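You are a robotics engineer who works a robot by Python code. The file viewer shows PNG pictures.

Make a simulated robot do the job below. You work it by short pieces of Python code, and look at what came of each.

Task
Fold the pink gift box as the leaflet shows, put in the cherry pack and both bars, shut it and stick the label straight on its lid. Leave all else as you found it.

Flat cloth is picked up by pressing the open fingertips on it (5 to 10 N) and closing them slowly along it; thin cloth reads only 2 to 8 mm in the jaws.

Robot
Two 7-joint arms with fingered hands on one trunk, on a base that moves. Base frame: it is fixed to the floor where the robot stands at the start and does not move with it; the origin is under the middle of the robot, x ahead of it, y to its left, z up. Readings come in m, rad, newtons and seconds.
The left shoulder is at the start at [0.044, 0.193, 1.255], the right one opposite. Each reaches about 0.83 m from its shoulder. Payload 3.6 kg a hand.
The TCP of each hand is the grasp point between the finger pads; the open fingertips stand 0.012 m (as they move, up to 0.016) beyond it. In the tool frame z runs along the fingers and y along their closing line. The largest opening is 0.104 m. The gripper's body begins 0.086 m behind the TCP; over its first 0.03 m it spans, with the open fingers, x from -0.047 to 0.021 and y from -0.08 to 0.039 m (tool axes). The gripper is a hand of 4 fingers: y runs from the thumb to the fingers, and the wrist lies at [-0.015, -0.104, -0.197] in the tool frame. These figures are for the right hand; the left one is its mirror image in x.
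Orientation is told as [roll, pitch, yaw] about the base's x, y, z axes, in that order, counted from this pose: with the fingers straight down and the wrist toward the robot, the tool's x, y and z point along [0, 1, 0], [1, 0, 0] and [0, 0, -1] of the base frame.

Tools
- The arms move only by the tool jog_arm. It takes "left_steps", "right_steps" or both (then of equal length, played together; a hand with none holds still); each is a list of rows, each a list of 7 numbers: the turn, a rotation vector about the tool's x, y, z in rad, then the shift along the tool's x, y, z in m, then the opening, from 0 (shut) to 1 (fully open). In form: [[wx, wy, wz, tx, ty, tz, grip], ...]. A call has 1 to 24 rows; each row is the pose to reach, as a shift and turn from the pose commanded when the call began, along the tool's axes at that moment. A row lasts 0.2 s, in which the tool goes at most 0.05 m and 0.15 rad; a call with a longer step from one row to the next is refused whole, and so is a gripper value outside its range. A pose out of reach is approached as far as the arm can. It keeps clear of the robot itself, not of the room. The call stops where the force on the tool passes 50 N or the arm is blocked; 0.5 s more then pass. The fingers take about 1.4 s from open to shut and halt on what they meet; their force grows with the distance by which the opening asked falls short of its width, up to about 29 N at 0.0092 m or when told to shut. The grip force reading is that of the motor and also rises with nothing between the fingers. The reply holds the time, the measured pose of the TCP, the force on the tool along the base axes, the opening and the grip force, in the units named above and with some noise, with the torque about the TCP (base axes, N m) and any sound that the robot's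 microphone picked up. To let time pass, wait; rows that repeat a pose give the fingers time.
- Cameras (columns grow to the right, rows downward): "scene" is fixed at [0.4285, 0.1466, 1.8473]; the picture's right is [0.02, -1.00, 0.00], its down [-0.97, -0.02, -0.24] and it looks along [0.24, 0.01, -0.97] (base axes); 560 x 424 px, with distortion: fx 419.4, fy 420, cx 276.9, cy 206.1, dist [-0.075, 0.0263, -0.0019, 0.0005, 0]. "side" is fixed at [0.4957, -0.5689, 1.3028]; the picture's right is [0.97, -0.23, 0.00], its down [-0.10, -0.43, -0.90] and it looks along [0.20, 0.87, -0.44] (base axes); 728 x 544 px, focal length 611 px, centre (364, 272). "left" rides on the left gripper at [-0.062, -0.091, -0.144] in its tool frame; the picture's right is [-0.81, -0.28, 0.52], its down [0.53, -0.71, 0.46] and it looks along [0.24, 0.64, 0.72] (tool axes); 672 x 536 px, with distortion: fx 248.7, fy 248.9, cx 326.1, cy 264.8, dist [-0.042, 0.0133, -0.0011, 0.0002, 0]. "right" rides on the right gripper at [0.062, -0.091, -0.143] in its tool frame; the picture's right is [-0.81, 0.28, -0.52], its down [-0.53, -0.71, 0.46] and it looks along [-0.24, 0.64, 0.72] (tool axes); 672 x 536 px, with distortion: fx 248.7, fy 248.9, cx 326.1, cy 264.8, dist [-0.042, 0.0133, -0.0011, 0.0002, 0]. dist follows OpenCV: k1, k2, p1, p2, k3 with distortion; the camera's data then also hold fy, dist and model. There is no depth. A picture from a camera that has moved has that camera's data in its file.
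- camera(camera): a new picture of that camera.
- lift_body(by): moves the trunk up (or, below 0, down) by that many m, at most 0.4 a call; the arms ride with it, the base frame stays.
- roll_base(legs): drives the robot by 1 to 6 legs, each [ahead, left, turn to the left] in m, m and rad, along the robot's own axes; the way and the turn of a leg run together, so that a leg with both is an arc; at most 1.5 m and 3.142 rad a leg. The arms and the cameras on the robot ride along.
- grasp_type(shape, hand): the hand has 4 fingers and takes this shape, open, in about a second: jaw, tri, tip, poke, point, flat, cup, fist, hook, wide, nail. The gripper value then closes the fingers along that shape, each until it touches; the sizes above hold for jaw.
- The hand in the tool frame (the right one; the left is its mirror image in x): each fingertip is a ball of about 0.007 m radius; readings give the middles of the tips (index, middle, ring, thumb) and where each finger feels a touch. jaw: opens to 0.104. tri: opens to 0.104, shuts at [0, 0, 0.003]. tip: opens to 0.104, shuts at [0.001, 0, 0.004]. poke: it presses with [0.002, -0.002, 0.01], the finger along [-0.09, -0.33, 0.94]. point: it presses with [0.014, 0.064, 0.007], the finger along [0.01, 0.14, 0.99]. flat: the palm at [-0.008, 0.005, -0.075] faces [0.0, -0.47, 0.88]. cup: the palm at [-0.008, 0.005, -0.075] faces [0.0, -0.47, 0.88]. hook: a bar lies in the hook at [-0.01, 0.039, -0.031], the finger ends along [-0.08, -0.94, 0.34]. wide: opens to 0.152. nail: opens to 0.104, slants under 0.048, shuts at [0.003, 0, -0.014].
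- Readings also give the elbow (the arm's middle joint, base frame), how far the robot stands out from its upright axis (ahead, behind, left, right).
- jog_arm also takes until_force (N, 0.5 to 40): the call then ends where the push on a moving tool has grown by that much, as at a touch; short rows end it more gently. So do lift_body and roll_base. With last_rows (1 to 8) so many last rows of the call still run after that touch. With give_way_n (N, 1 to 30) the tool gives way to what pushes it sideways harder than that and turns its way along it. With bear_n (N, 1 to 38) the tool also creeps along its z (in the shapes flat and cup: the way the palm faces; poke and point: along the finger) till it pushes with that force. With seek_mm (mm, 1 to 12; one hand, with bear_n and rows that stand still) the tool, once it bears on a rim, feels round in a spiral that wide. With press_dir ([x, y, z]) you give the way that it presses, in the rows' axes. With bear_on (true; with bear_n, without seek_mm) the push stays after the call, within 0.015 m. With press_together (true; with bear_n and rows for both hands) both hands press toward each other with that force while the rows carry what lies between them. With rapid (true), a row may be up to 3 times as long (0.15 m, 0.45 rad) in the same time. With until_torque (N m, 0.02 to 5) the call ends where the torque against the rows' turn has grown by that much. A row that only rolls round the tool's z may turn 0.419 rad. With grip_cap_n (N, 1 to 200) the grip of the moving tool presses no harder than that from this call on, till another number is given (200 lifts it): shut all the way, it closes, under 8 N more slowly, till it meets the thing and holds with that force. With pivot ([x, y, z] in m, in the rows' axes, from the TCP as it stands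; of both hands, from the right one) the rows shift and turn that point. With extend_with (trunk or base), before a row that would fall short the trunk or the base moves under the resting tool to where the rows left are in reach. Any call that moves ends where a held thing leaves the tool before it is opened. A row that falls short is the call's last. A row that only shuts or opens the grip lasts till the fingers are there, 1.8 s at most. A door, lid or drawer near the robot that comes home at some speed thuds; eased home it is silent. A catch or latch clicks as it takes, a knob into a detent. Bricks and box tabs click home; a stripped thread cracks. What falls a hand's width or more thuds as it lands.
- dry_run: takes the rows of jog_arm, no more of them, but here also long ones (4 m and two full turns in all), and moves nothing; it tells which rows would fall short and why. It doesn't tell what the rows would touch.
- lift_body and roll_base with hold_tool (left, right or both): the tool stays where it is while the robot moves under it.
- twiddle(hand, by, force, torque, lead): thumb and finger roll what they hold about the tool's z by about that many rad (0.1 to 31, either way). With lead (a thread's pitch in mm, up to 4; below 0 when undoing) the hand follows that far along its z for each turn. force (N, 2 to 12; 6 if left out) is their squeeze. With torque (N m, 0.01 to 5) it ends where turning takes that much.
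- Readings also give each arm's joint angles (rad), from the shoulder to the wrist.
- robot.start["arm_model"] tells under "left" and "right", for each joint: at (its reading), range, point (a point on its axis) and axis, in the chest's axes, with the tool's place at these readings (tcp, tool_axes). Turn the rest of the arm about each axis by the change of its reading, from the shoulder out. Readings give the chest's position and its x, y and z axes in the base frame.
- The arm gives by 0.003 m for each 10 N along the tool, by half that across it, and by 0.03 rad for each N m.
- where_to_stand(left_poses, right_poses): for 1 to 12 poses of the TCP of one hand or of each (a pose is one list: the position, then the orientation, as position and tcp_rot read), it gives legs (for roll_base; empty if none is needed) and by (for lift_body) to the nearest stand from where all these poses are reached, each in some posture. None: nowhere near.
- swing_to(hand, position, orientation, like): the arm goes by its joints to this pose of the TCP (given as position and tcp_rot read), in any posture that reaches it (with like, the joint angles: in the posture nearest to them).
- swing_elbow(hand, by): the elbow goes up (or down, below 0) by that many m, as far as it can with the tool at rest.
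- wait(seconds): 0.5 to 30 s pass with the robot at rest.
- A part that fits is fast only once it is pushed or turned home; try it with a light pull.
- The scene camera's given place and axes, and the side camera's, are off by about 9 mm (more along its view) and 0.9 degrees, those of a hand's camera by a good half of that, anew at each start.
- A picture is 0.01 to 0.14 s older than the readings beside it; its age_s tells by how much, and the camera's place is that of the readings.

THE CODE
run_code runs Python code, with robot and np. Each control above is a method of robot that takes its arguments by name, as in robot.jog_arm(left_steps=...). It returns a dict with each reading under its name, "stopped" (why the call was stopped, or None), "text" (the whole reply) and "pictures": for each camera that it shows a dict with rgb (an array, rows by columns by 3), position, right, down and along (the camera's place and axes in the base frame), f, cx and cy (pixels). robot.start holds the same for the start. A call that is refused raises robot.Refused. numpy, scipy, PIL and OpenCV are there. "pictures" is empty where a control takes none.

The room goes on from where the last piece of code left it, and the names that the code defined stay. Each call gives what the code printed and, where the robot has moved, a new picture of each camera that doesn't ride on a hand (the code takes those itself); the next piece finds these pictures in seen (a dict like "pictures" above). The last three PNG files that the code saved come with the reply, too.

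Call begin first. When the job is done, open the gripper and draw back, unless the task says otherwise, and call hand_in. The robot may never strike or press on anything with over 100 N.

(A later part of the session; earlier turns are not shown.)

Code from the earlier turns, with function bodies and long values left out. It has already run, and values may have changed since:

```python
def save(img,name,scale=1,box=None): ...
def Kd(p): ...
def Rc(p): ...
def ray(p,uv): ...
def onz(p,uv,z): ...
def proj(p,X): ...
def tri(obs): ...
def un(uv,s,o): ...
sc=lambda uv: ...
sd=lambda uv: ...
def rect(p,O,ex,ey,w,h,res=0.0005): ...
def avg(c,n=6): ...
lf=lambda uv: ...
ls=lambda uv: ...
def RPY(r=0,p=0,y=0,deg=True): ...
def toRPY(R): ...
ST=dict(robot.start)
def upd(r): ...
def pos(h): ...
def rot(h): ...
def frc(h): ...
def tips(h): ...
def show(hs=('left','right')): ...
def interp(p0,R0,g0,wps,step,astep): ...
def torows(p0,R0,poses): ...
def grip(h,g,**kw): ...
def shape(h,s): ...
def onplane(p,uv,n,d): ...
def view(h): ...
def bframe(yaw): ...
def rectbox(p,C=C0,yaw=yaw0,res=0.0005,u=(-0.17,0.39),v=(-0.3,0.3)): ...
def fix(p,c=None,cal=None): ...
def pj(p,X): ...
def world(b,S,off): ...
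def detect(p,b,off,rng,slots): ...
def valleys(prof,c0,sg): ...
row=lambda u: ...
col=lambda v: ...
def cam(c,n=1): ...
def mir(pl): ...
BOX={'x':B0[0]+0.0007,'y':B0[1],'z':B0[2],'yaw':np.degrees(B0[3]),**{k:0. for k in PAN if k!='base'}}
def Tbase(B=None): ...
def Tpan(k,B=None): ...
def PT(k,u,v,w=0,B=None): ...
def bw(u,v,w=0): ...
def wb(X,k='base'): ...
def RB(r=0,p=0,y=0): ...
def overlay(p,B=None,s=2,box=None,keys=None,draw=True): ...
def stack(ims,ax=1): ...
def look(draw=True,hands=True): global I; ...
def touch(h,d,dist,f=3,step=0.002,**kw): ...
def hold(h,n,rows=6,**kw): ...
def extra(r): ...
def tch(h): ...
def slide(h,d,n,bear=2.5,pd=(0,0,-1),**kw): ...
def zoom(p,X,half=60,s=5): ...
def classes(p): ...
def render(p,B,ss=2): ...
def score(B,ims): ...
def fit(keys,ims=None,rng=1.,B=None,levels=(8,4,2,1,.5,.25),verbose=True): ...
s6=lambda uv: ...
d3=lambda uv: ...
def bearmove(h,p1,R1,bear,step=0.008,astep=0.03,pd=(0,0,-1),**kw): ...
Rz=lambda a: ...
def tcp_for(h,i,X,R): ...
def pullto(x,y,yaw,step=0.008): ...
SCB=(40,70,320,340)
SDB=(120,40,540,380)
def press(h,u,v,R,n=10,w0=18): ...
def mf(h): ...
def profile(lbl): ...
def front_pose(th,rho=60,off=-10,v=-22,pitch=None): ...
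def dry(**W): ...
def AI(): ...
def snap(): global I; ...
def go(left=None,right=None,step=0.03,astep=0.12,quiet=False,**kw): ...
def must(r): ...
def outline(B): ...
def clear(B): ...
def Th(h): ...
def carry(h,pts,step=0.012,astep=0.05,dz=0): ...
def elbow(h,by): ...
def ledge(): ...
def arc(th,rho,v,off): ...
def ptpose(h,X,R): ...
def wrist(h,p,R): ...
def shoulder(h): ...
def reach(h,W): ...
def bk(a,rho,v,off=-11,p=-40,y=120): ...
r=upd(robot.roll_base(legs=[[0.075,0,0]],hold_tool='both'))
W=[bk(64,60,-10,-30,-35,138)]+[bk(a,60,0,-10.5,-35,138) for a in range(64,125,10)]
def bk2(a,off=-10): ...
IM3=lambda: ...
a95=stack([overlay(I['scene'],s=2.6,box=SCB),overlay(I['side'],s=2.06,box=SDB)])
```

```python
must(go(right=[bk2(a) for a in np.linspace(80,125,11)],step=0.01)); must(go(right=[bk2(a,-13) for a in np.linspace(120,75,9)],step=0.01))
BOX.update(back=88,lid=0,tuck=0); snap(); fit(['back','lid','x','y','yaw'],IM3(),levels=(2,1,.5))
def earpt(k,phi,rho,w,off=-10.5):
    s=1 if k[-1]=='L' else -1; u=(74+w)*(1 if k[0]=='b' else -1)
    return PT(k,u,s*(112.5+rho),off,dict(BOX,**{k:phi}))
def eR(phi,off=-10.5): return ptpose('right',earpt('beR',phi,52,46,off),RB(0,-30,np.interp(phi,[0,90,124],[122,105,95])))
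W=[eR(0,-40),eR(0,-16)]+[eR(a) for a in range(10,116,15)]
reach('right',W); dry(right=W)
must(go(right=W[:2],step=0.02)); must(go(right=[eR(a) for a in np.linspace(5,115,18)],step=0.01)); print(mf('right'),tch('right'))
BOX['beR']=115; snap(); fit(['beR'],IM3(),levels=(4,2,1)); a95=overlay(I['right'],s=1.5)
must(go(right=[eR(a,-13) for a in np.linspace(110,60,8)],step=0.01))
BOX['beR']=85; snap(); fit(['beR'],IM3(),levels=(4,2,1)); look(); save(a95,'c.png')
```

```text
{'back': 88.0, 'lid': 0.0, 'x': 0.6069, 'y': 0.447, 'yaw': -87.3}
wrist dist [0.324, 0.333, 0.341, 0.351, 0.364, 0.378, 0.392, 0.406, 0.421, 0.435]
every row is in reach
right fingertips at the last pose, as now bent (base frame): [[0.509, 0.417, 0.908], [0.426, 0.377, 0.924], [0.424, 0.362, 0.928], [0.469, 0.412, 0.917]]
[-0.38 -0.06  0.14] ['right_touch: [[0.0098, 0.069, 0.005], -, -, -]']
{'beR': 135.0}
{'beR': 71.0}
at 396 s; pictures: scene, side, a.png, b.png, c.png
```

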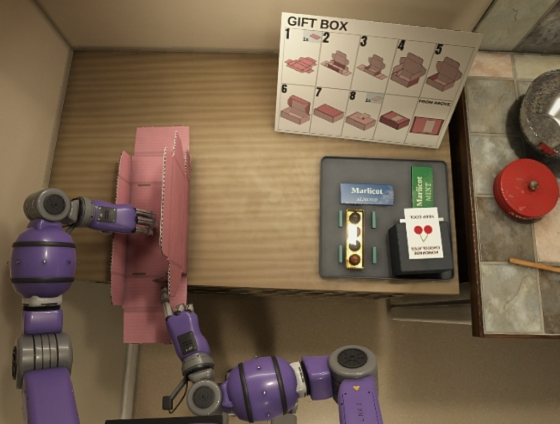

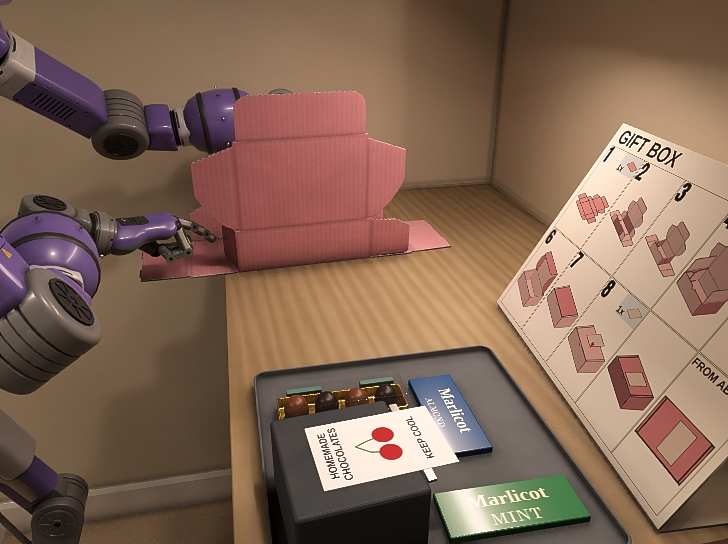

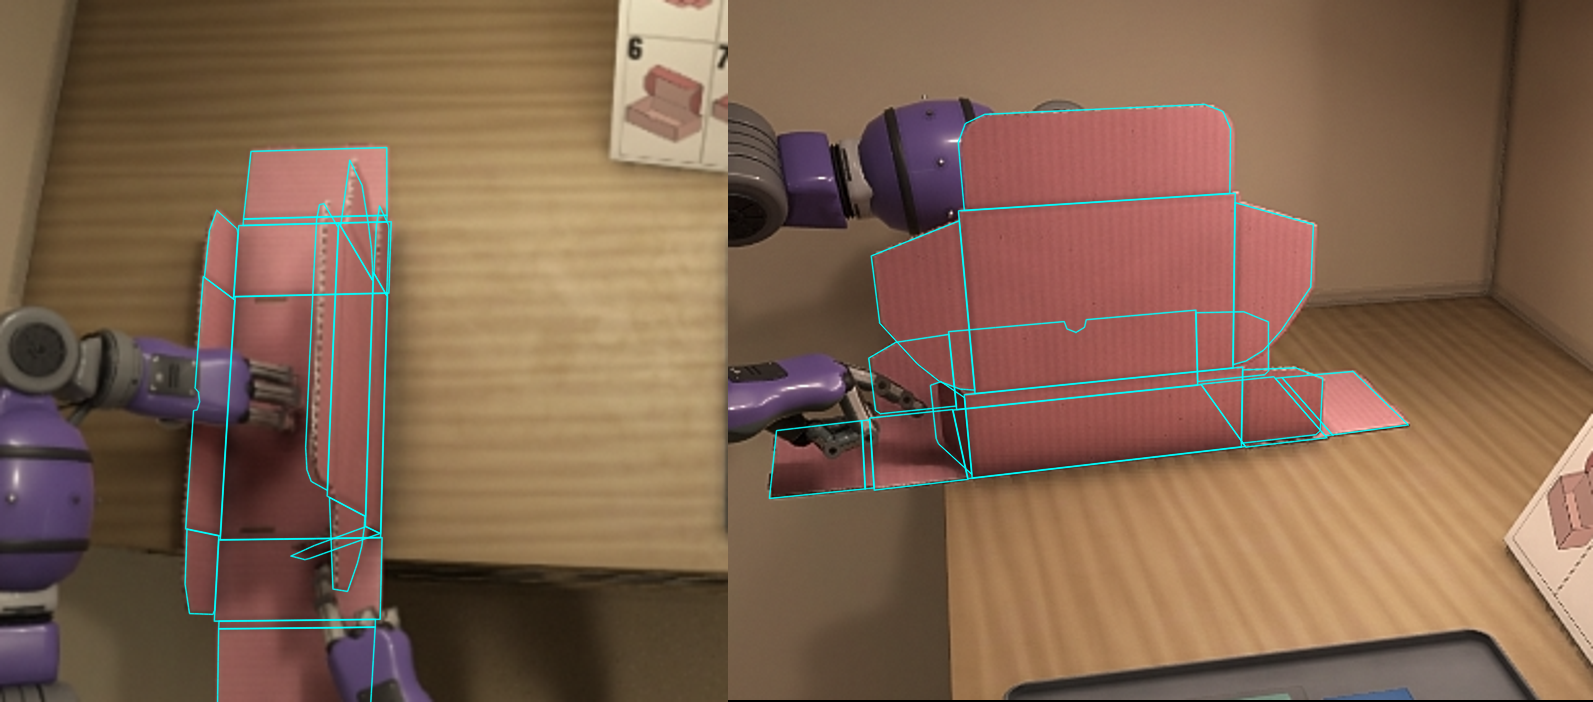

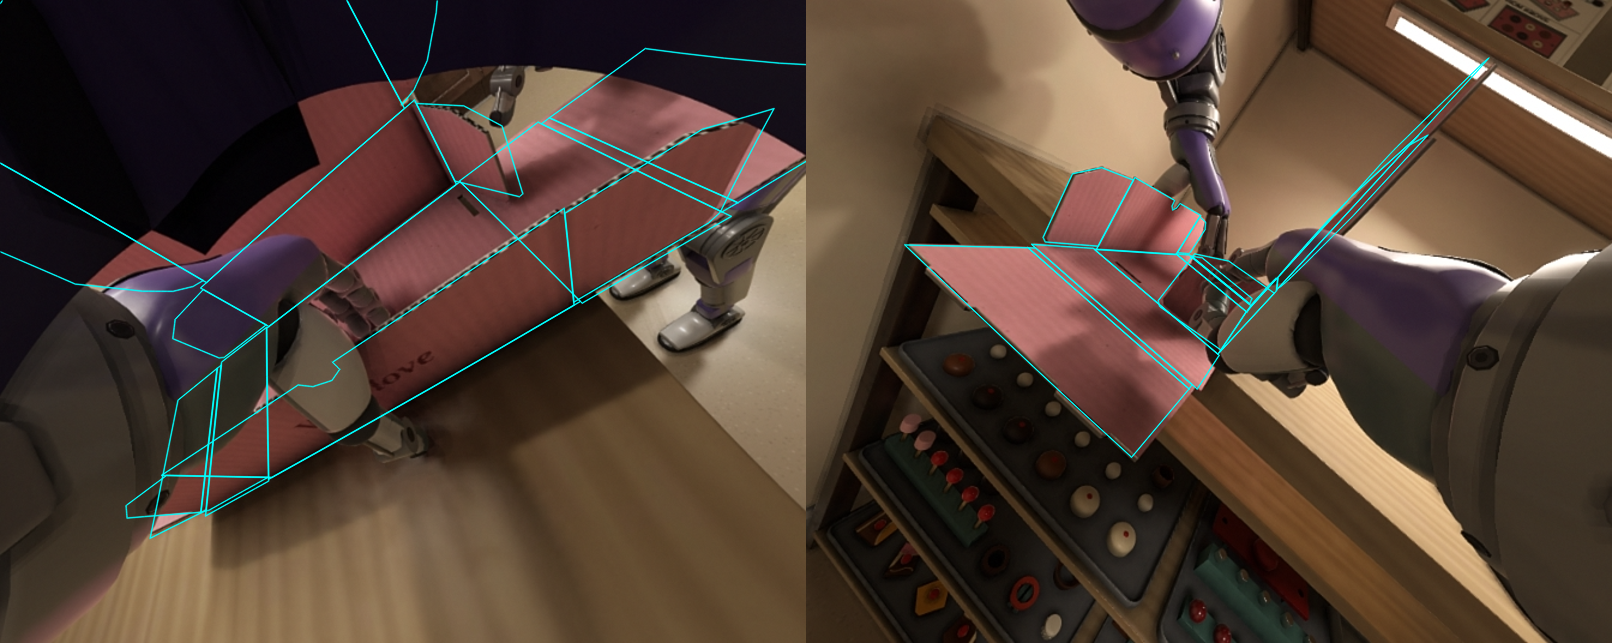

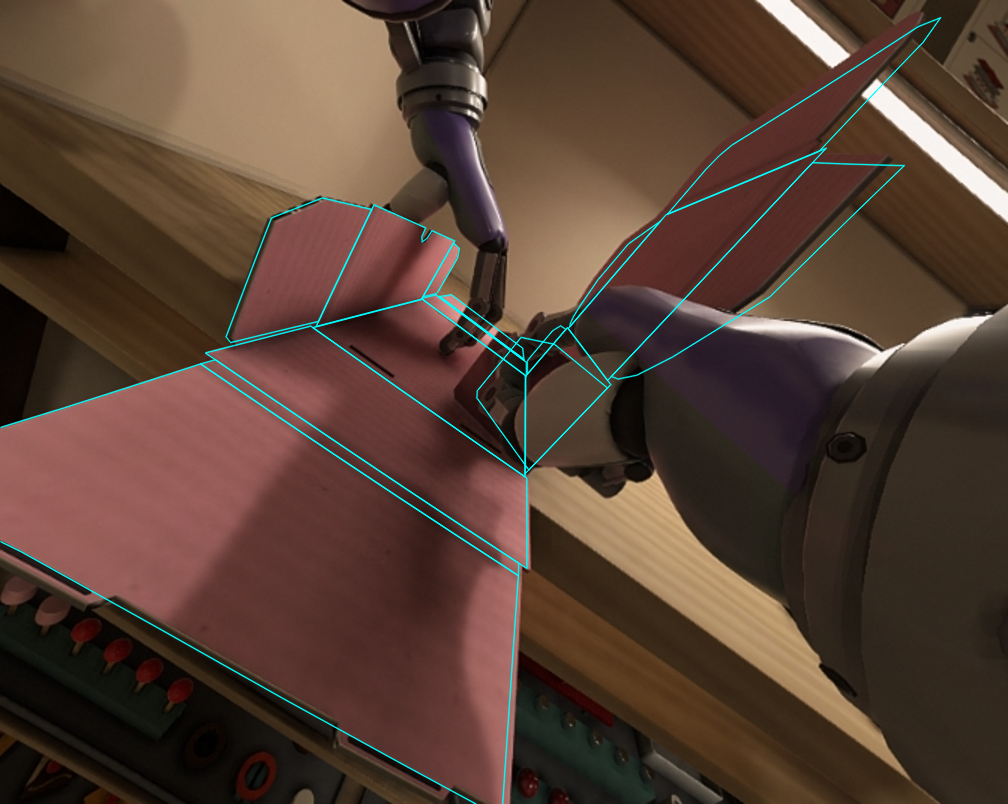

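```python
BOX['beR']=80
must(go(right=[(pos('right')+[-0.03,-0.06,0.02],None),ptpose('right',[0.47,0.10,0.97],RPY(0,-5,15)),([0.47,-0.06,1.03],RPY(0,0,5))],step=0.035))
def pinchfront(h='left',v=-5,w=32):
    must(go(**{h:[(bw(-76.5,v,w),RB(0,0,0))]},step=0.012)); grip(h,0,grip_cap_n=15); print(tch(h),frc(h))
must(go(left=[(bw(-62,-5,32),RB(0,0,0))],step=0.01)); grip('left',0.4); pinchfront()
snap(); fit(['x','y','yaw'],IM3(),levels=(2,1,.5))
AI=lambda:[I['scene'],I['side']]
for q in [(0.60,0.40,-70),(0.585,0.37,-45)]:
    carry('left',[q]); print(ledge(),clear(BOX))
show()
```

```text
> ['right hand out of reach, approached as far as the arm can: row 6 (row 6: joint 4 at its end (1 is at the shoulder); short by 0.022 m and 0.035 rad)']
Traceback (most recent call last):
  File "code46", line 3, in <module>
    must(go(right=[(pos('right')+[-0.03,-0.06,0.02],None),ptpose('right',[0.47,0.10,0.97],RPY(0,-5,15)),([0.47,-0.06,1.03],RPY(0,0,5))],step=0.035))
    ~~~~^^^^^^^^^^^^^^^^^^^^^^^^^^^^^^^^^^^^^^^^^^^^^^^^^^^^^^^^^^^^^^^^^^^^^^^^^^^^^^^^^^^^^^^^^^^^^^^^^^^^^^^^^^^^^^^^^^^^^^^^^^^^^^^^^^^^^^^^^^^^
  File "code35", line 20, in must
    if r['stopped'] or r.get('short'): raise RuntimeError('move did not finish: '+str(r['stopped']))
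                                       ^^^^^^^^^^^^^^^^^^^^^^^^^^^^^^^^^^^^^^^^^^^^^^^^^^^^^^^^^^^^^
RuntimeError: move did not finish: None
at 397 s; pictures: scene, side
```

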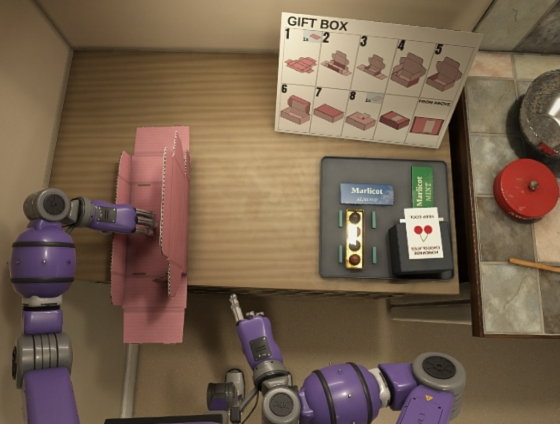

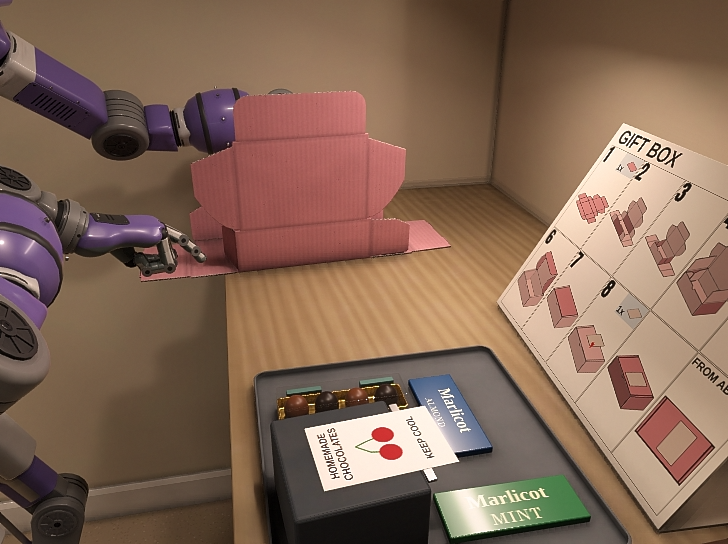

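```python
assert abs(BOX['yaw']+45)<6
r=upd(robot.roll_base(legs=[[-0.08,-0.02,0]],hold_tool='left')); print(r['stopped'],extra(r),ST['robot x, y, heading'],ledge())
for q in [(0.565,0.36,-22),(0.535,0.352,1)]:
    carry('left',[q]); print(ledge(),clear(BOX))
show(); look()
```

```text
Traceback (most recent call last):
  File "code47", line 2, in <module>
    assert abs(BOX['yaw']+45)<6
           ^^^^^^^^^^^^^^^^^^^^
AssertionError
at 397 s; pictures: none, as the robot has not moved
```

```python
must(go(right=[([0.52,0.12,1.0],RPY(0,-5,15)),([0.55,-0.05,1.05],RPY(0,0,5))],step=0.035))
def pinchfront(h='left',v=-5,w=32):
    must(go(**{h:[(bw(-76.5,v,w),RB(0,0,0))]},step=0.012)); grip(h,0,grip_cap_n=15); print(tch(h),frc(h))
must(go(left=[(bw(-62,-5,32),RB(0,0,0))],step=0.01)); grip('left',0.5); pinchfront()
AI=lambda:[I['scene'],I['side']]
snap(); fit(['x','y','yaw'],AI(),levels=(2,1,.5))
for q in [(0.60,0.40,-70),(0.585,0.37,-45)]:
    carry('left',[q]); print(ledge(),clear(BOX))
show()
```

```text
> ['right hand out of reach, approached as far as the arm can: row 1 (row 1: joint 4 at its end (1 is at the shoulder); short by 0.029 m and 0.052 rad)']
Traceback (most recent call last):
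  File "code48", line 2, in <module>
    must(go(right=[([0.52,0.12,1.0],RPY(0,-5,15)),([0.55,-0.05,1.05],RPY(0,0,5))],step=0.035))
    ~~~~^^^^^^^^^^^^^^^^^^^^^^^^^^^^^^^^^^^^^^^^^^^^^^^^^^^^^^^^^^^^^^^^^^^^^^^^^^^^^^^^^^^^^^
  File "code35", line 20, in must
    if r['stopped'] or r.get('short'): raise RuntimeError('move did not finish: '+str(r['stopped']))
                                       ^^^^^^^^^^^^^^^^^^^^^^^^^^^^^^^^^^^^^^^^^^^^^^^^^^^^^^^^^^^^^
RuntimeError: move did not finish: None
at 398 s; pictures: scene, side
```

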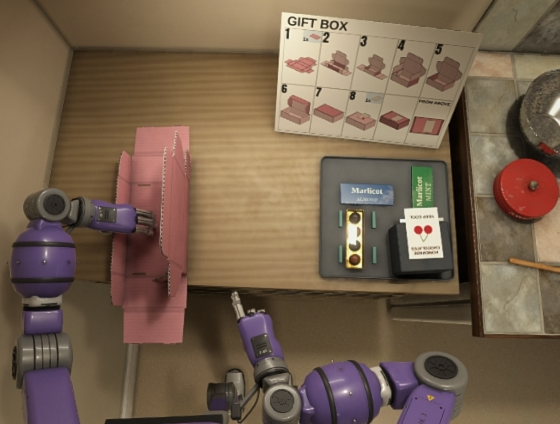

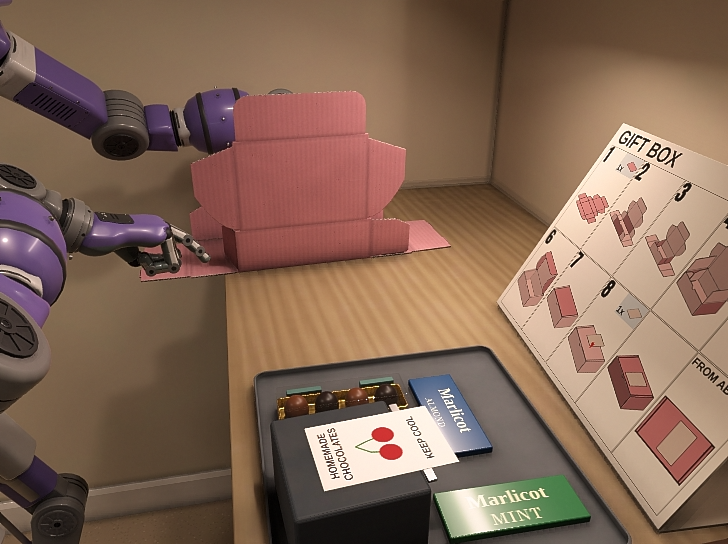

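```python
show('right'); reach('right',[(pos('right'),rot('right'))])
must(go(right=[(pos('right')+[0.09,-0.02,0.0],None),([0.58,0.10,1.0],RPY(0,-5,15)),([0.57,-0.05,1.05],RPY(0,0,5))],step=0.035))
def pinchfront(h='left',v=-5,w=32):
    must(go(**{h:[(bw(-76.5,v,w),RB(0,0,0))]},step=0.012)); grip(h,0,grip_cap_n=15); print(tch(h),frc(h))
must(go(left=[(bw(-62,-5,32),RB(0,0,0))],step=0.01)); grip('left',0.5); pinchfront()
AI=lambda:[I['scene'],I['side']]
snap(); fit(['x','y','yaw'],AI(),levels=(2,1,.5))
for q in [(0.60,0.40,-70),(0.585,0.37,-45)]:
    carry('left',[q]); print(ledge(),clear(BOX))
show()
```

```text
right p [0.4039 0.2089 0.9264] rpy [  0.5 -19.1  19.3] F [-0.5 -0.2  0.4] w 0.0 gf 0.0 elb [0.2968, -0.1437, 1.0494]
wrist dist [0.243]
!! left side near wall [0.557, 0.26, 0.488, 0.552] [0.3224, 0.5889, 1.0797]
['left_touch: [[-0.006, 0.003, 0.0048], [0.0096, 0.0007, 0.0046], [0.0273, -0.0005, 0.001], [-0.0004, -0.0007, 0.0018]]'] [-0.9 -0.4  0.7]
{'x': 0.6169, 'y': 0.45, 'yaw': -81.3}
expected 0.6017 0.3997 -69.8
{'x': 0.6047, 'y': 0.4037, 'yaw': -66.2}
0.677 {'wall': np.float64(0.161), 'back': np.float64(0.218), 'tray': np.float64(0.207), 'leaf': np.float64(0.238), 'xmin': np.float64(0.333)}
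expected 0.5842 0.3709 -45.2
{'x': 0.5812, 'y': 0.3649, 'yaw': -49.6}
0.658 {'wall': np.float64(0.145), 'back': np.float64(0.266), 'tray': np.float64(0.115), 'leaf': np.float64(0.247), 'xmin': np.float64(0.333)}
left p [0.5256 0.418  0.8969] rpy [ -0.1   0.  -55. ] F [-0.6 -0.2  0.7] w 0.0 gf 14.6 elb [0.2145, 0.5857, 1.0075]
right p [ 0.5714 -0.0485  1.0498] rpy [ 0.1 -0.1  5.3] F [-0.1  0.4 -0.1] w 0.0 gf 0.1 elb [0.2506, -0.2647, 1.223]
at 411 s; pictures: scene, side
```

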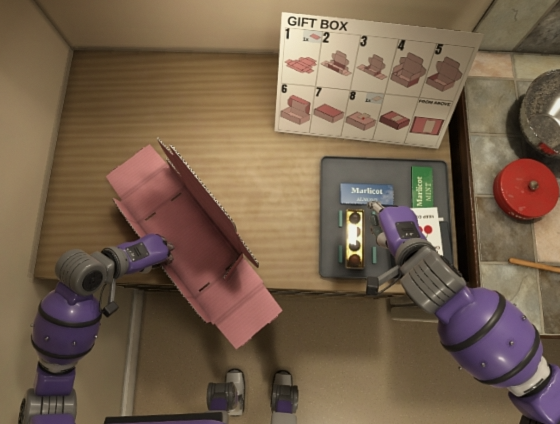

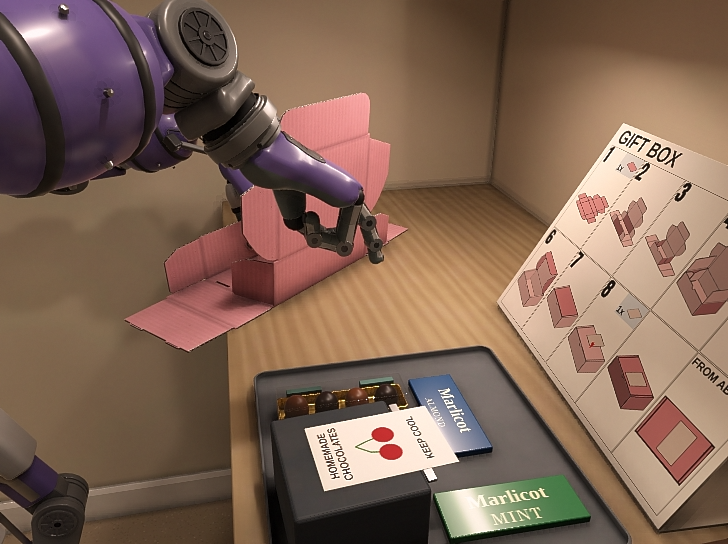

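```python
r=upd(robot.roll_base(legs=[[-0.09,-0.02,0]],hold_tool='left')); print(r['stopped'],extra(r),ST['robot x, y, heading'],ledge())
for q in [(0.565,0.362,-24),(0.545,0.355,-5)]:
    carry('left',[q]); print(ledge(),clear(BOX))
carry('left',[(0.535,0.352,0)])
grip('left',0.35,grip_cap_n=200); must(go(left=[(pos('left')+[0,0,0.08],None)],right=[([0.42,-0.03,0.96],RPY(0,0,10))],step=0.02))
snap(); fit(['x','y','yaw','front','back','lid'],list(I.values()),levels=(2,1,.5)); show(); look()
```

```text
None [] [0.0036, 0.2002, -0.0] 0.622
expected 0.5657 0.3631 -23.9
{'x': 0.5697, 'y': 0.3636, 'yaw': -23.9}
0.6 {'wall': np.float64(0.099), 'back': np.float64(0.354), 'tray': np.float64(0.037), 'leaf': np.float64(0.262), 'xmin': np.float64(0.399)}
expected 0.5447 0.3537 -5.2
{'x': 0.5462, 'y': 0.3542, 'yaw': -4.4}
0.554 {'wall': np.float64(0.109), 'back': np.float64(0.457), 'tray': np.float64(0.027), 'leaf': np.float64(0.248), 'xmin': np.float64(0.457)}
expected 0.5338 0.3523 0.0
{'x': 0.5348, 'y': 0.3518, 'yaw': 0.0}
{'x': 0.5303, 'y': 0.3518, 'yaw': 0.6, 'front': 86.5, 'back': 86.5, 'lid': 0.0}
left p [0.4559 0.3424 0.9767] rpy [-0.3 -0.3 -6.2] F [-0.1 -0.3  0.3] w 0.0351 gf 0.0 elb [0.1663, 0.4717, 0.9783]
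right p [ 0.4211 -0.0333  0.9602] rpy [-0.1 -0.2 10.2] F [-0.1  1.1 -0.3] w 0.0 gf 0.0 elb [0.1384, -0.2871, 1.2038]
at 423 s; pictures: scene, side, a.png, b.png
```

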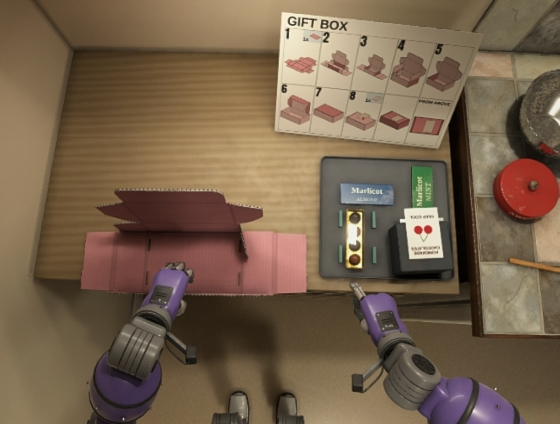

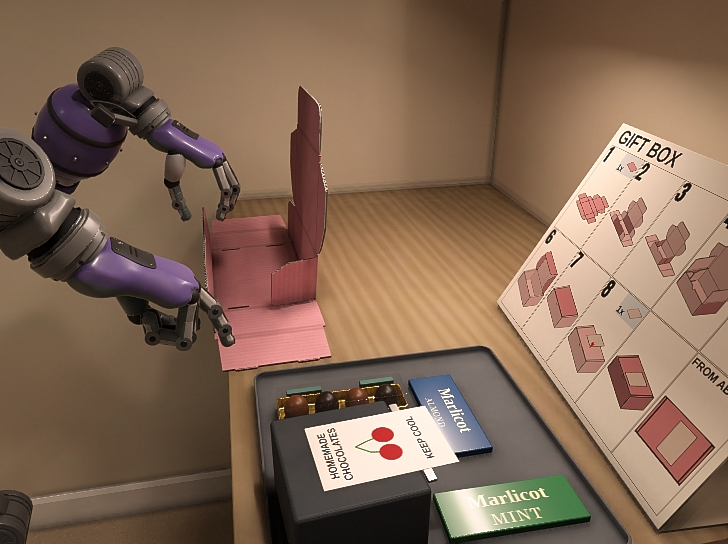

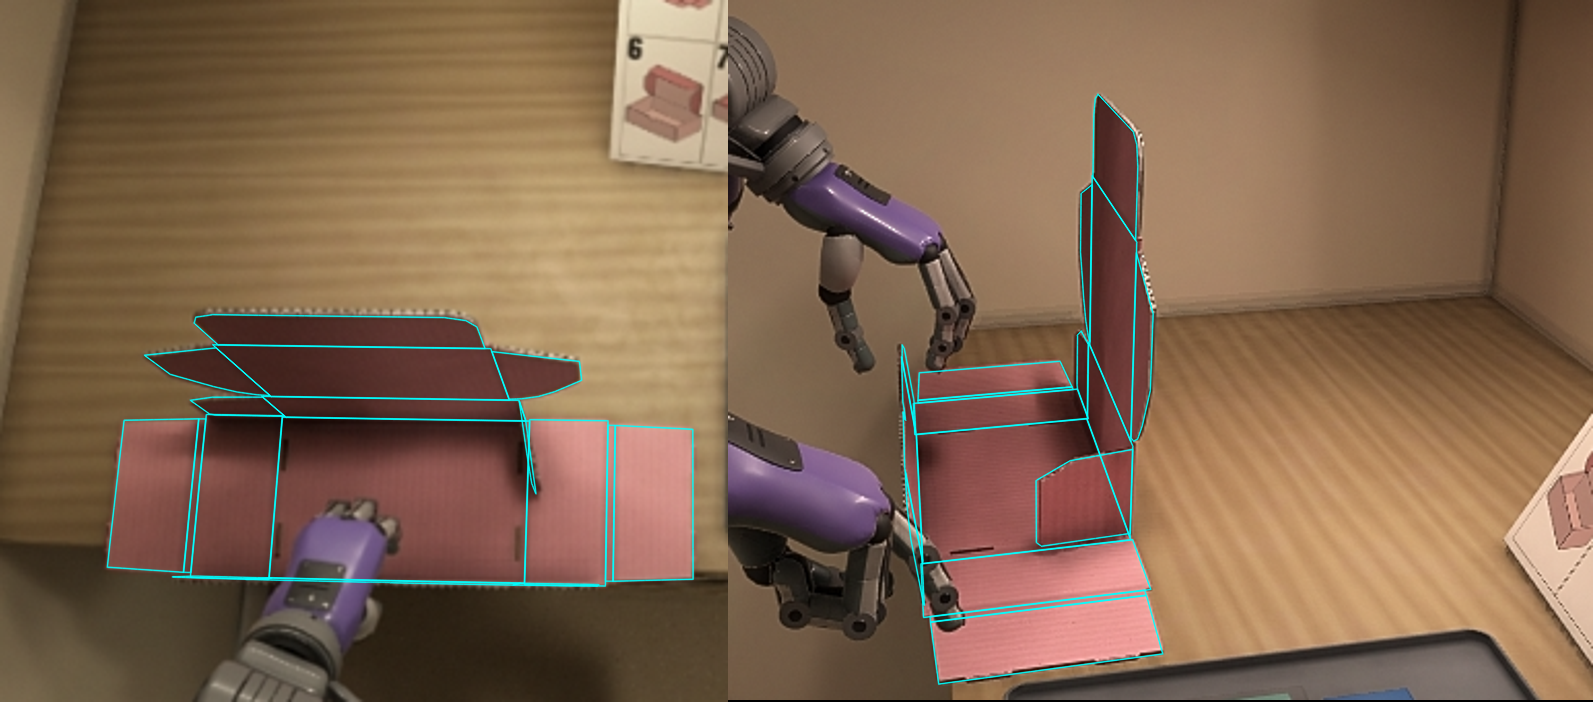

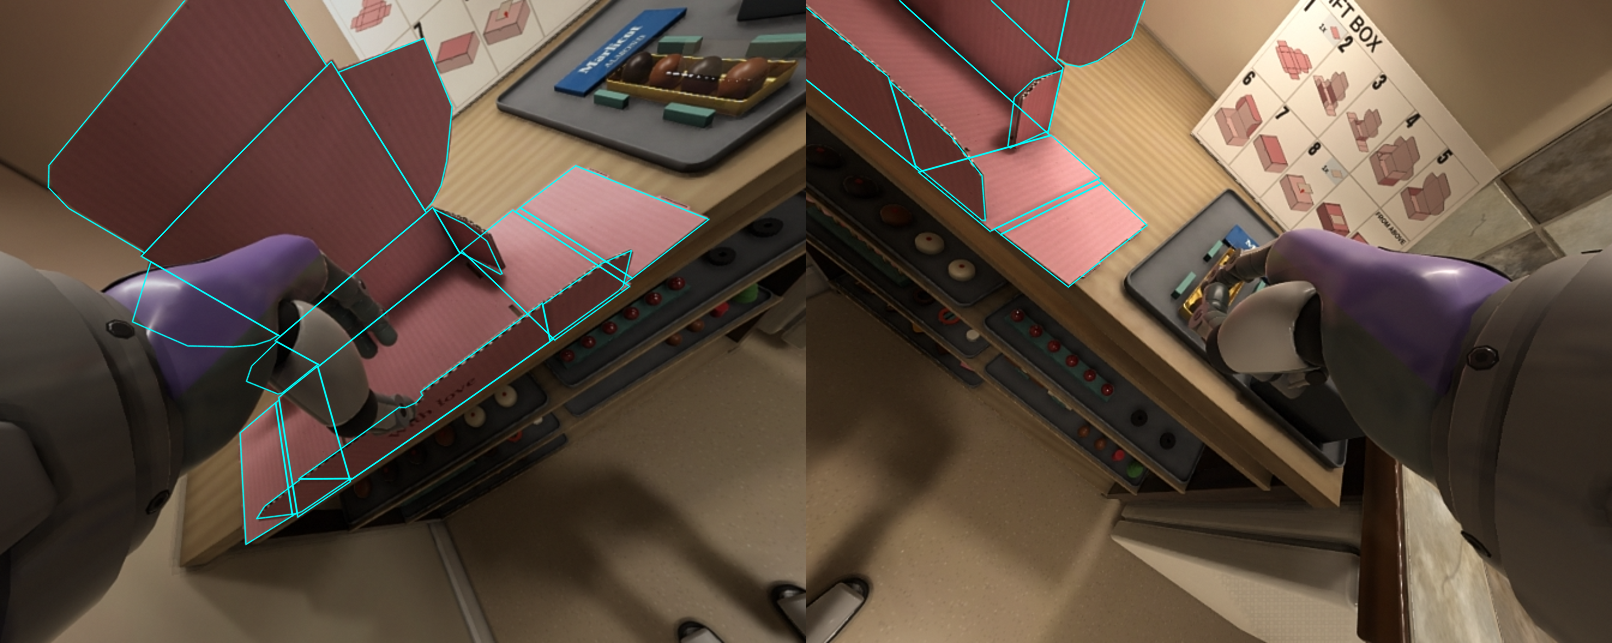

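```python
grip('left',0.9)
must(go(left=[(bw(8,25,105),RB(0,-1,-60)),(bw(8,25,25),RB(0,-1,-60))],step=0.025)); press('left',8,25,RB(0,-1,-60),14,14)
def eR(phi,off=-10.5): return ptpose('right',earpt('feR',phi,50,46,off),RB(0,-30,np.interp(phi,[0,60,120],[15,35,60])))
W=[ptpose('right',[0.41,0.08,0.92],RPY(0,-15,12)),eR(0,-45),eR(0,-16)]+[eR(a) for a in range(10,121,15)]
reach('right',W); dry(right=W)
must(go(right=W[:3],step=0.025)); must(go(right=[eR(a) for a in np.linspace(5,119,18)],step=0.01)); print(mf('right'),tch('right'))
must(go(right=[eR(a,-13) for a in np.linspace(112,55,8)],step=0.012))
BOX['feR']=83; look()
```

```text
> []
left holds [ 8.4 25.9 10.2] [-3.3  3.  14.3] ['left_touch: [-, [0.0074, 0.0553, 0.012], -, [0.0004, -0.0586, 0.0076]]']
wrist dist [0.251, 0.312, 0.325, 0.332, 0.342, 0.355, 0.37, 0.387, 0.406, 0.424, 0.442]
every row is in reach
right fingertips at the last pose, as now bent (base frame): [[0.505, 0.251, 0.91], [0.479, 0.163, 0.924], [0.489, 0.151, 0.929], [0.481, 0.218, 0.918]]
[ 0.34 -0.77  0.43] ['right_touch: [[0.0197, 0.0674, 0.0058], -, -, -]']
at 442 s; pictures: scene, side, a.png, b.png
```

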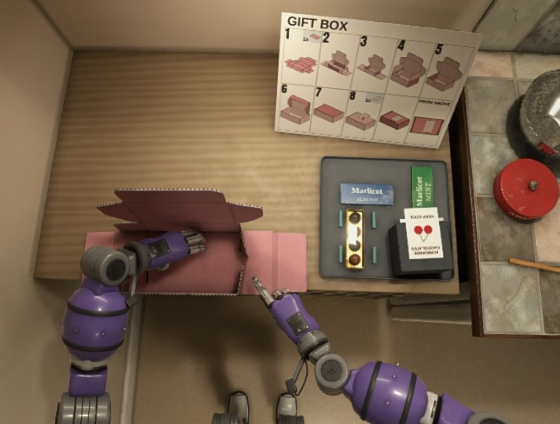

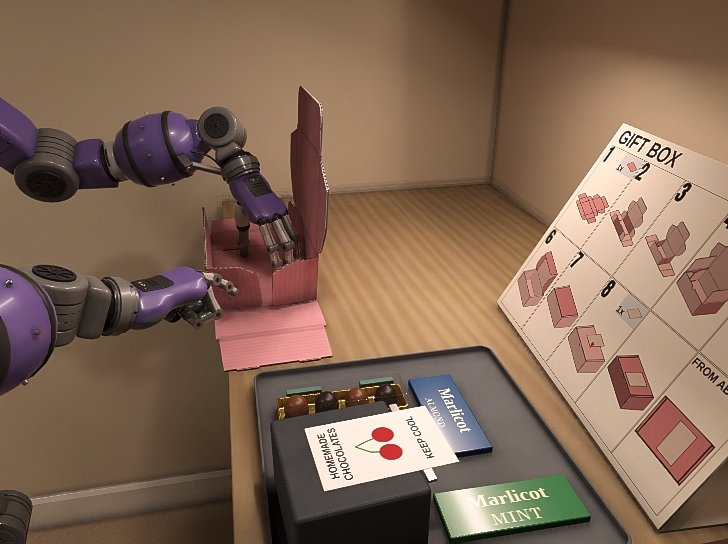

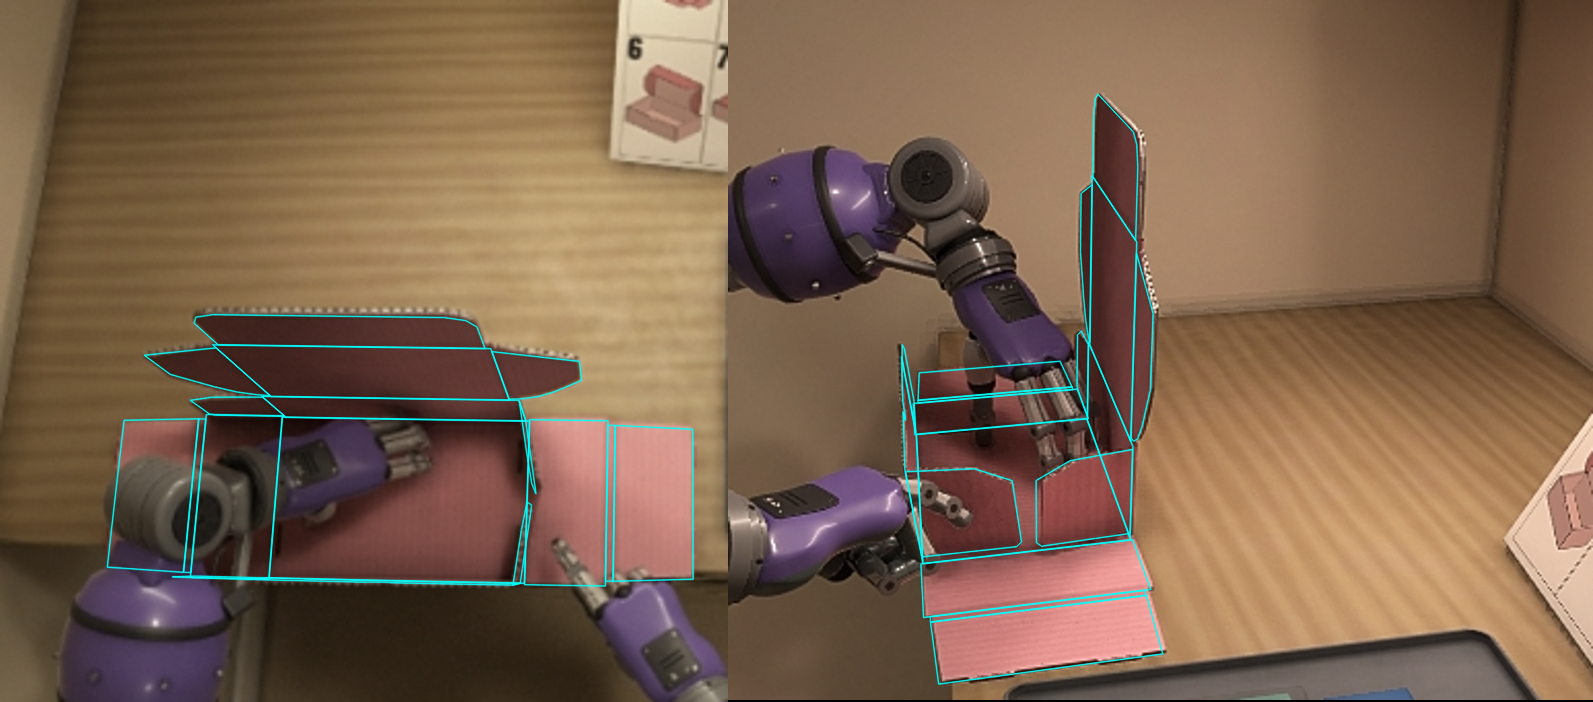

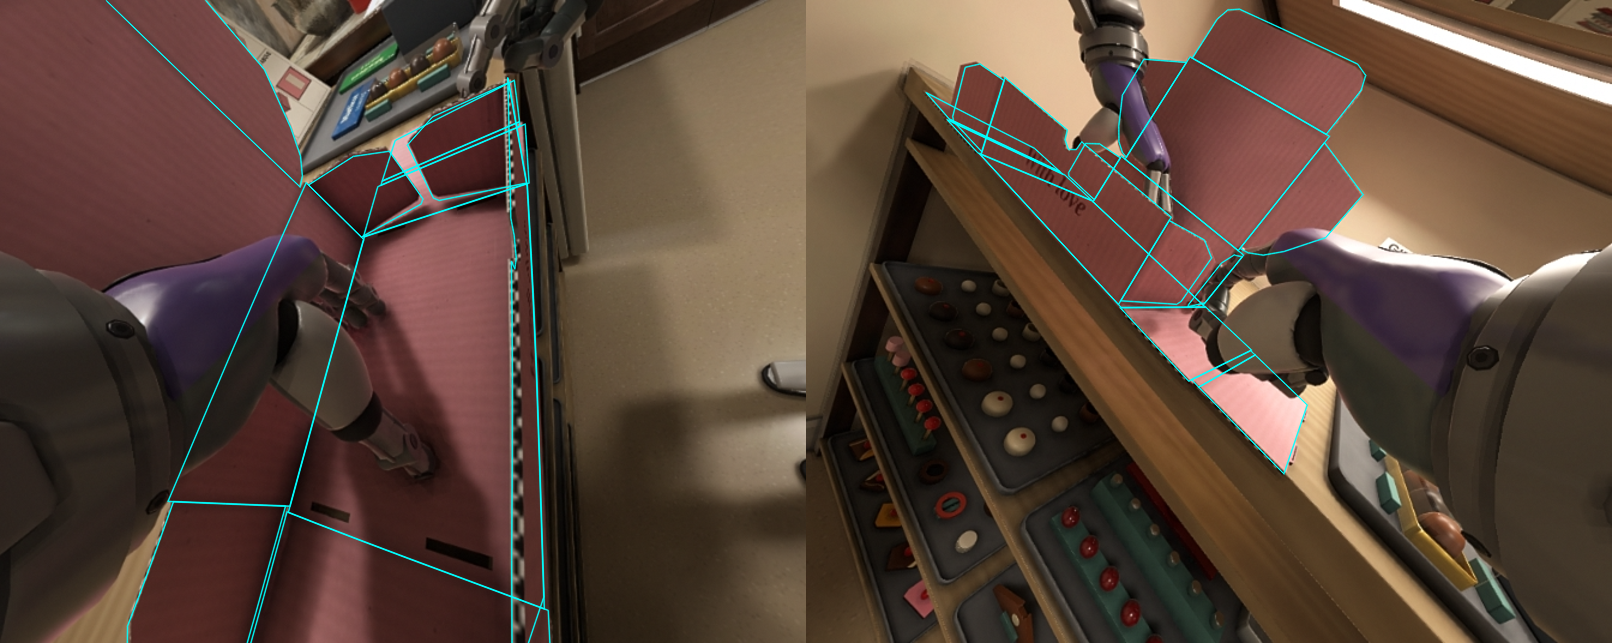

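```python
BOX['feR']=82
must(go(left=[(pos('left')+[0,0,0.10],None),(bw(0,175,125),RB(0,0,-10))],right=[(pos('right')+[0,-0.02,0.04],None),(bw(-20,-170,120),RB(0,0,45))],step=0.03))
shape('left','poke'); shape('right','jaw'); grip('right',0.9); print(ST['left_fingertips'],ledge())
must(go(right=[(bw(8,-25,110),RB(0,-1,60)),(bw(8,-25,25),RB(0,-1,60))],step=0.025)); press('right',8,-25,RB(0,-1,60),14,14)
PK={'left':np.array(ST['left_fingertips'][0])}
RLe=RB(-28,0,0); print(wrist('left',bw(92,165,50),RLe))
def eL(k,phi,off=-10.5,rho=50,w=50,R=None):
    R=RLe if R is None else R
    return (earpt(k,phi,rho,w,off)-R@PK['left'],R)
W=[(bw(60,215,95),RLe),(bw(100,215,60),RLe),eL('beL',0,-22,56),eL('beL',0,-14)]+[eL('beL',a) for a in range(10,121,15)]
reach('left',W); dry(left=W)
```

```text
[[-0.0012, 0.0006, 0.0036], [0.0088, -0.0033, -0.0472], [0.0247, -0.0071, -0.0551], [-0.0064, -0.0031, -0.0411]] 0.639
  > []
right holds [  9.4 -23.4   9.5] [-2.4 -2.9 14.1] ['right_touch: [-, [-0.0099, 0.0545, 0.0121], -, [0.0007, -0.057, 0.0077]]']
[0.5153 0.6224 1.0808]
wrist dist [0.538, 0.581, 0.562, 0.552, 0.542, 0.53, 0.517, 0.505, 0.493, 0.484, 0.477, 0.474]
every row is in reach
left fingertips at the last pose, as now bent (base frame): [[0.559, 0.452, 0.917], [0.553, 0.485, 0.955], [0.55, 0.503, 0.955], [0.554, 0.469, 0.957]]
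at 455 s; pictures: scene, side
```

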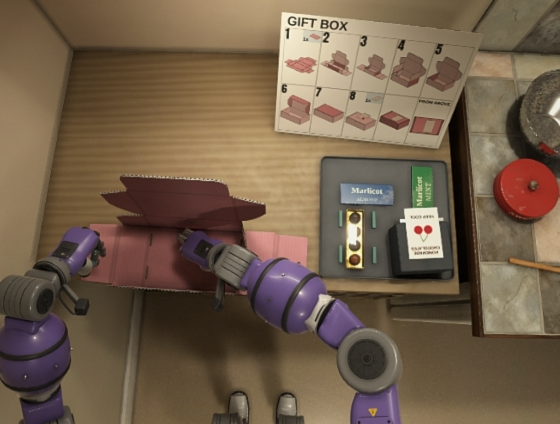

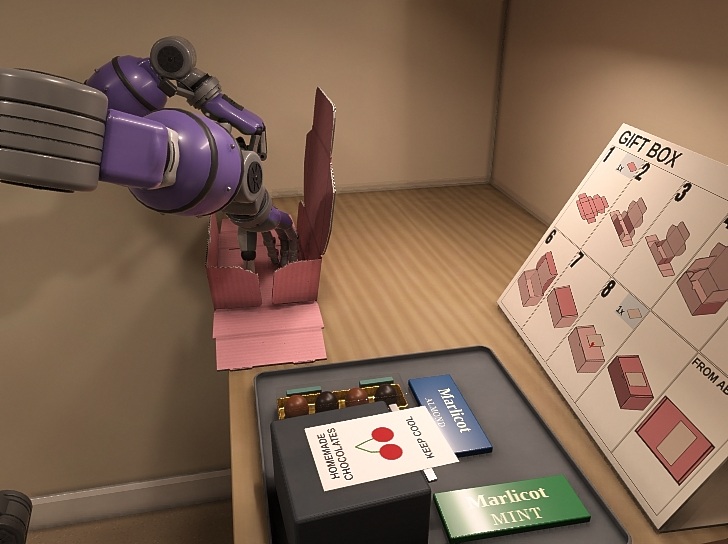

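```python
snap(); fit(['x','y','yaw','front','back','lid'],list(I.values()),levels=(2,1,.5)); look(); print(wb(tips('right')),tch('right'))
```

```text
{'x': 0.5348, 'y': 0.3508, 'yaw': -2.2, 'front': 88.5, 'back': 82.5, 'lid': 0.0}
[[ 25.4299  28.6961   7.0327]
 [ 39.7542  20.0158   8.1449]
 [ 55.289   14.5823  11.1658]
 [-19.8468 -72.1262   4.994 ]] ['right_touch: [-, [-0.0099, 0.0545, 0.0121], -, [0.0007, -0.057, 0.0077]]']
at 455 s; pictures: a.png, b.png
```

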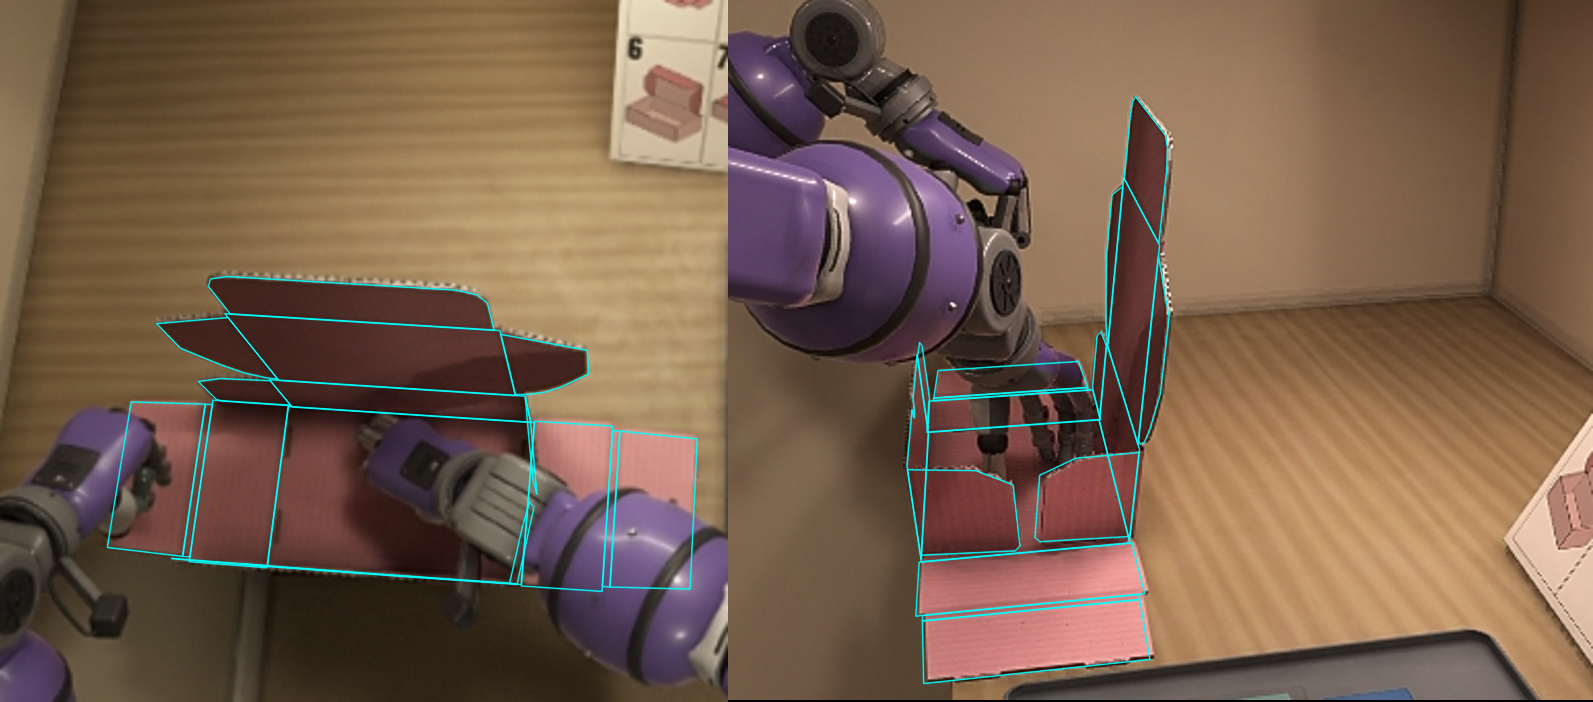

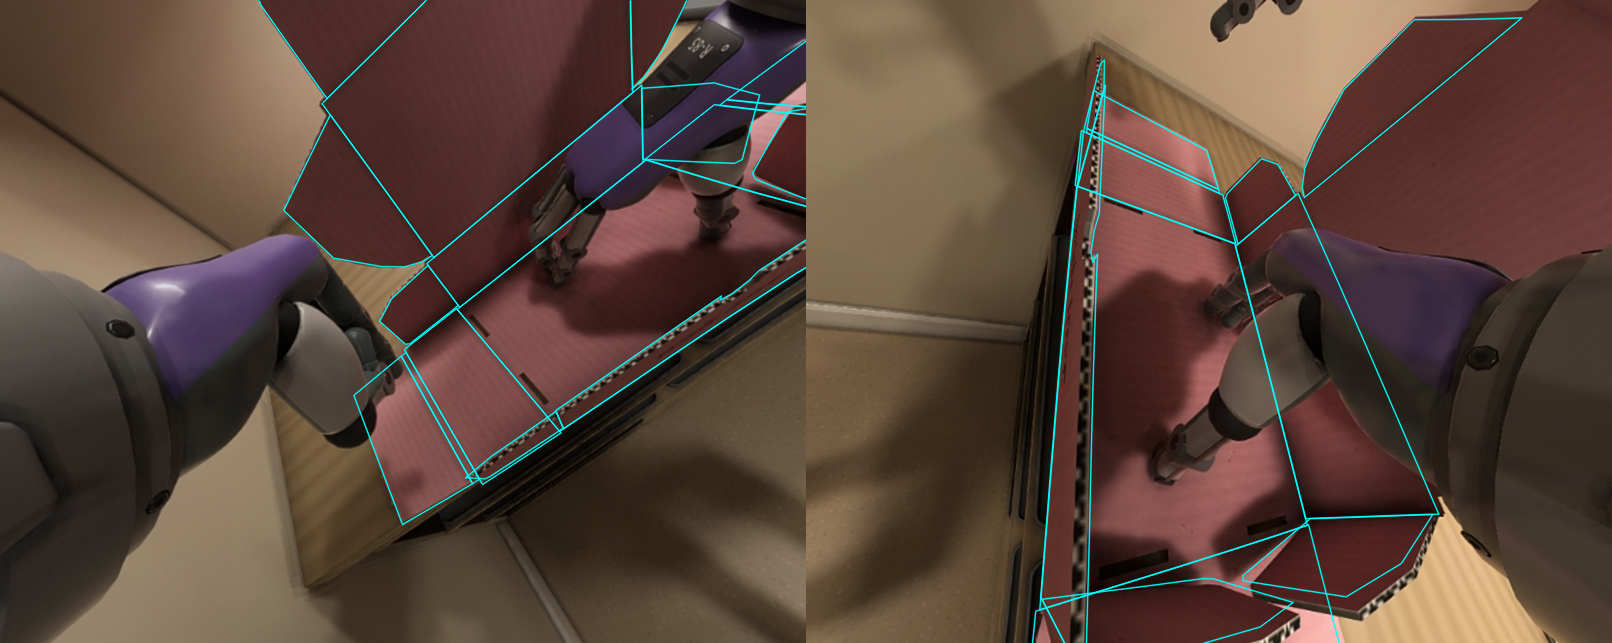

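```python
must(go(right=[(pos('right')+[0,0,0.008],None),(bw(-8,-25,18),RB(0,-1,65))],step=0.008)); press('right',-8,-25,RB(0,-1,65),14,14)
snap(); fit(['x','y','yaw','front','back','lid'],list(I.values()),levels=(2,1,.5))
RLe=RB(-28,0,0)
W=[(bw(40,205,95),RLe),(bw(102,208,58),RLe),eL('beL',0,-22,56),eL('beL',0,-14)]
must(go(left=W[:1],step=0.025)); print(ledge())
if ledge()>0.68: elbow('left',-0.05)
must(go(left=W[1:],step=0.02)); print(ledge(),tch('left'))
must(go(left=[eL('beL',a) for a in np.linspace(5,118,18)],step=0.01)); print(mf('left'),tch('left'),ledge())
BOX['beL']=118; snap(); a95=stack([overlay(I['right'],s=1.2),overlay(I['left'],s=1.2)])
must(go(left=[eL('beL',a,-13) for a in np.linspace(112,60,8)],step=0.012))
BOX['beL']=82; look(); save(a95,'c.png')
```

```text
> []
right holds [ -8.2 -25.    9.3] [-1.7 -2.  14.5] ['right_touch: [-, [-0.0081, 0.0551, 0.0122], -, [0.0, -0.055, 0.0091]]']
{'x': 0.5358, 'y': 0.3503, 'yaw': -2.2, 'front': 87.5, 'back': 82.5, 'lid': 0.5}
!! left side near wall [0.627, 0.26, 0.527, 0.275] [0.2245, 0.5522, 1.057]
0.727
elbow left [0.2395, 0.5288, 1.0509] ['left hand out of reach, approached as far as the arm can: row 1'] left edge 0.724
0.682 []
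[-0.19  0.84  0.13] ['left_touch: [[-0.0043, 0.0015, 0.0101], -, -, -]'] 0.628
at 472 s; pictures: scene, side, a.png, b.png, c.png
```

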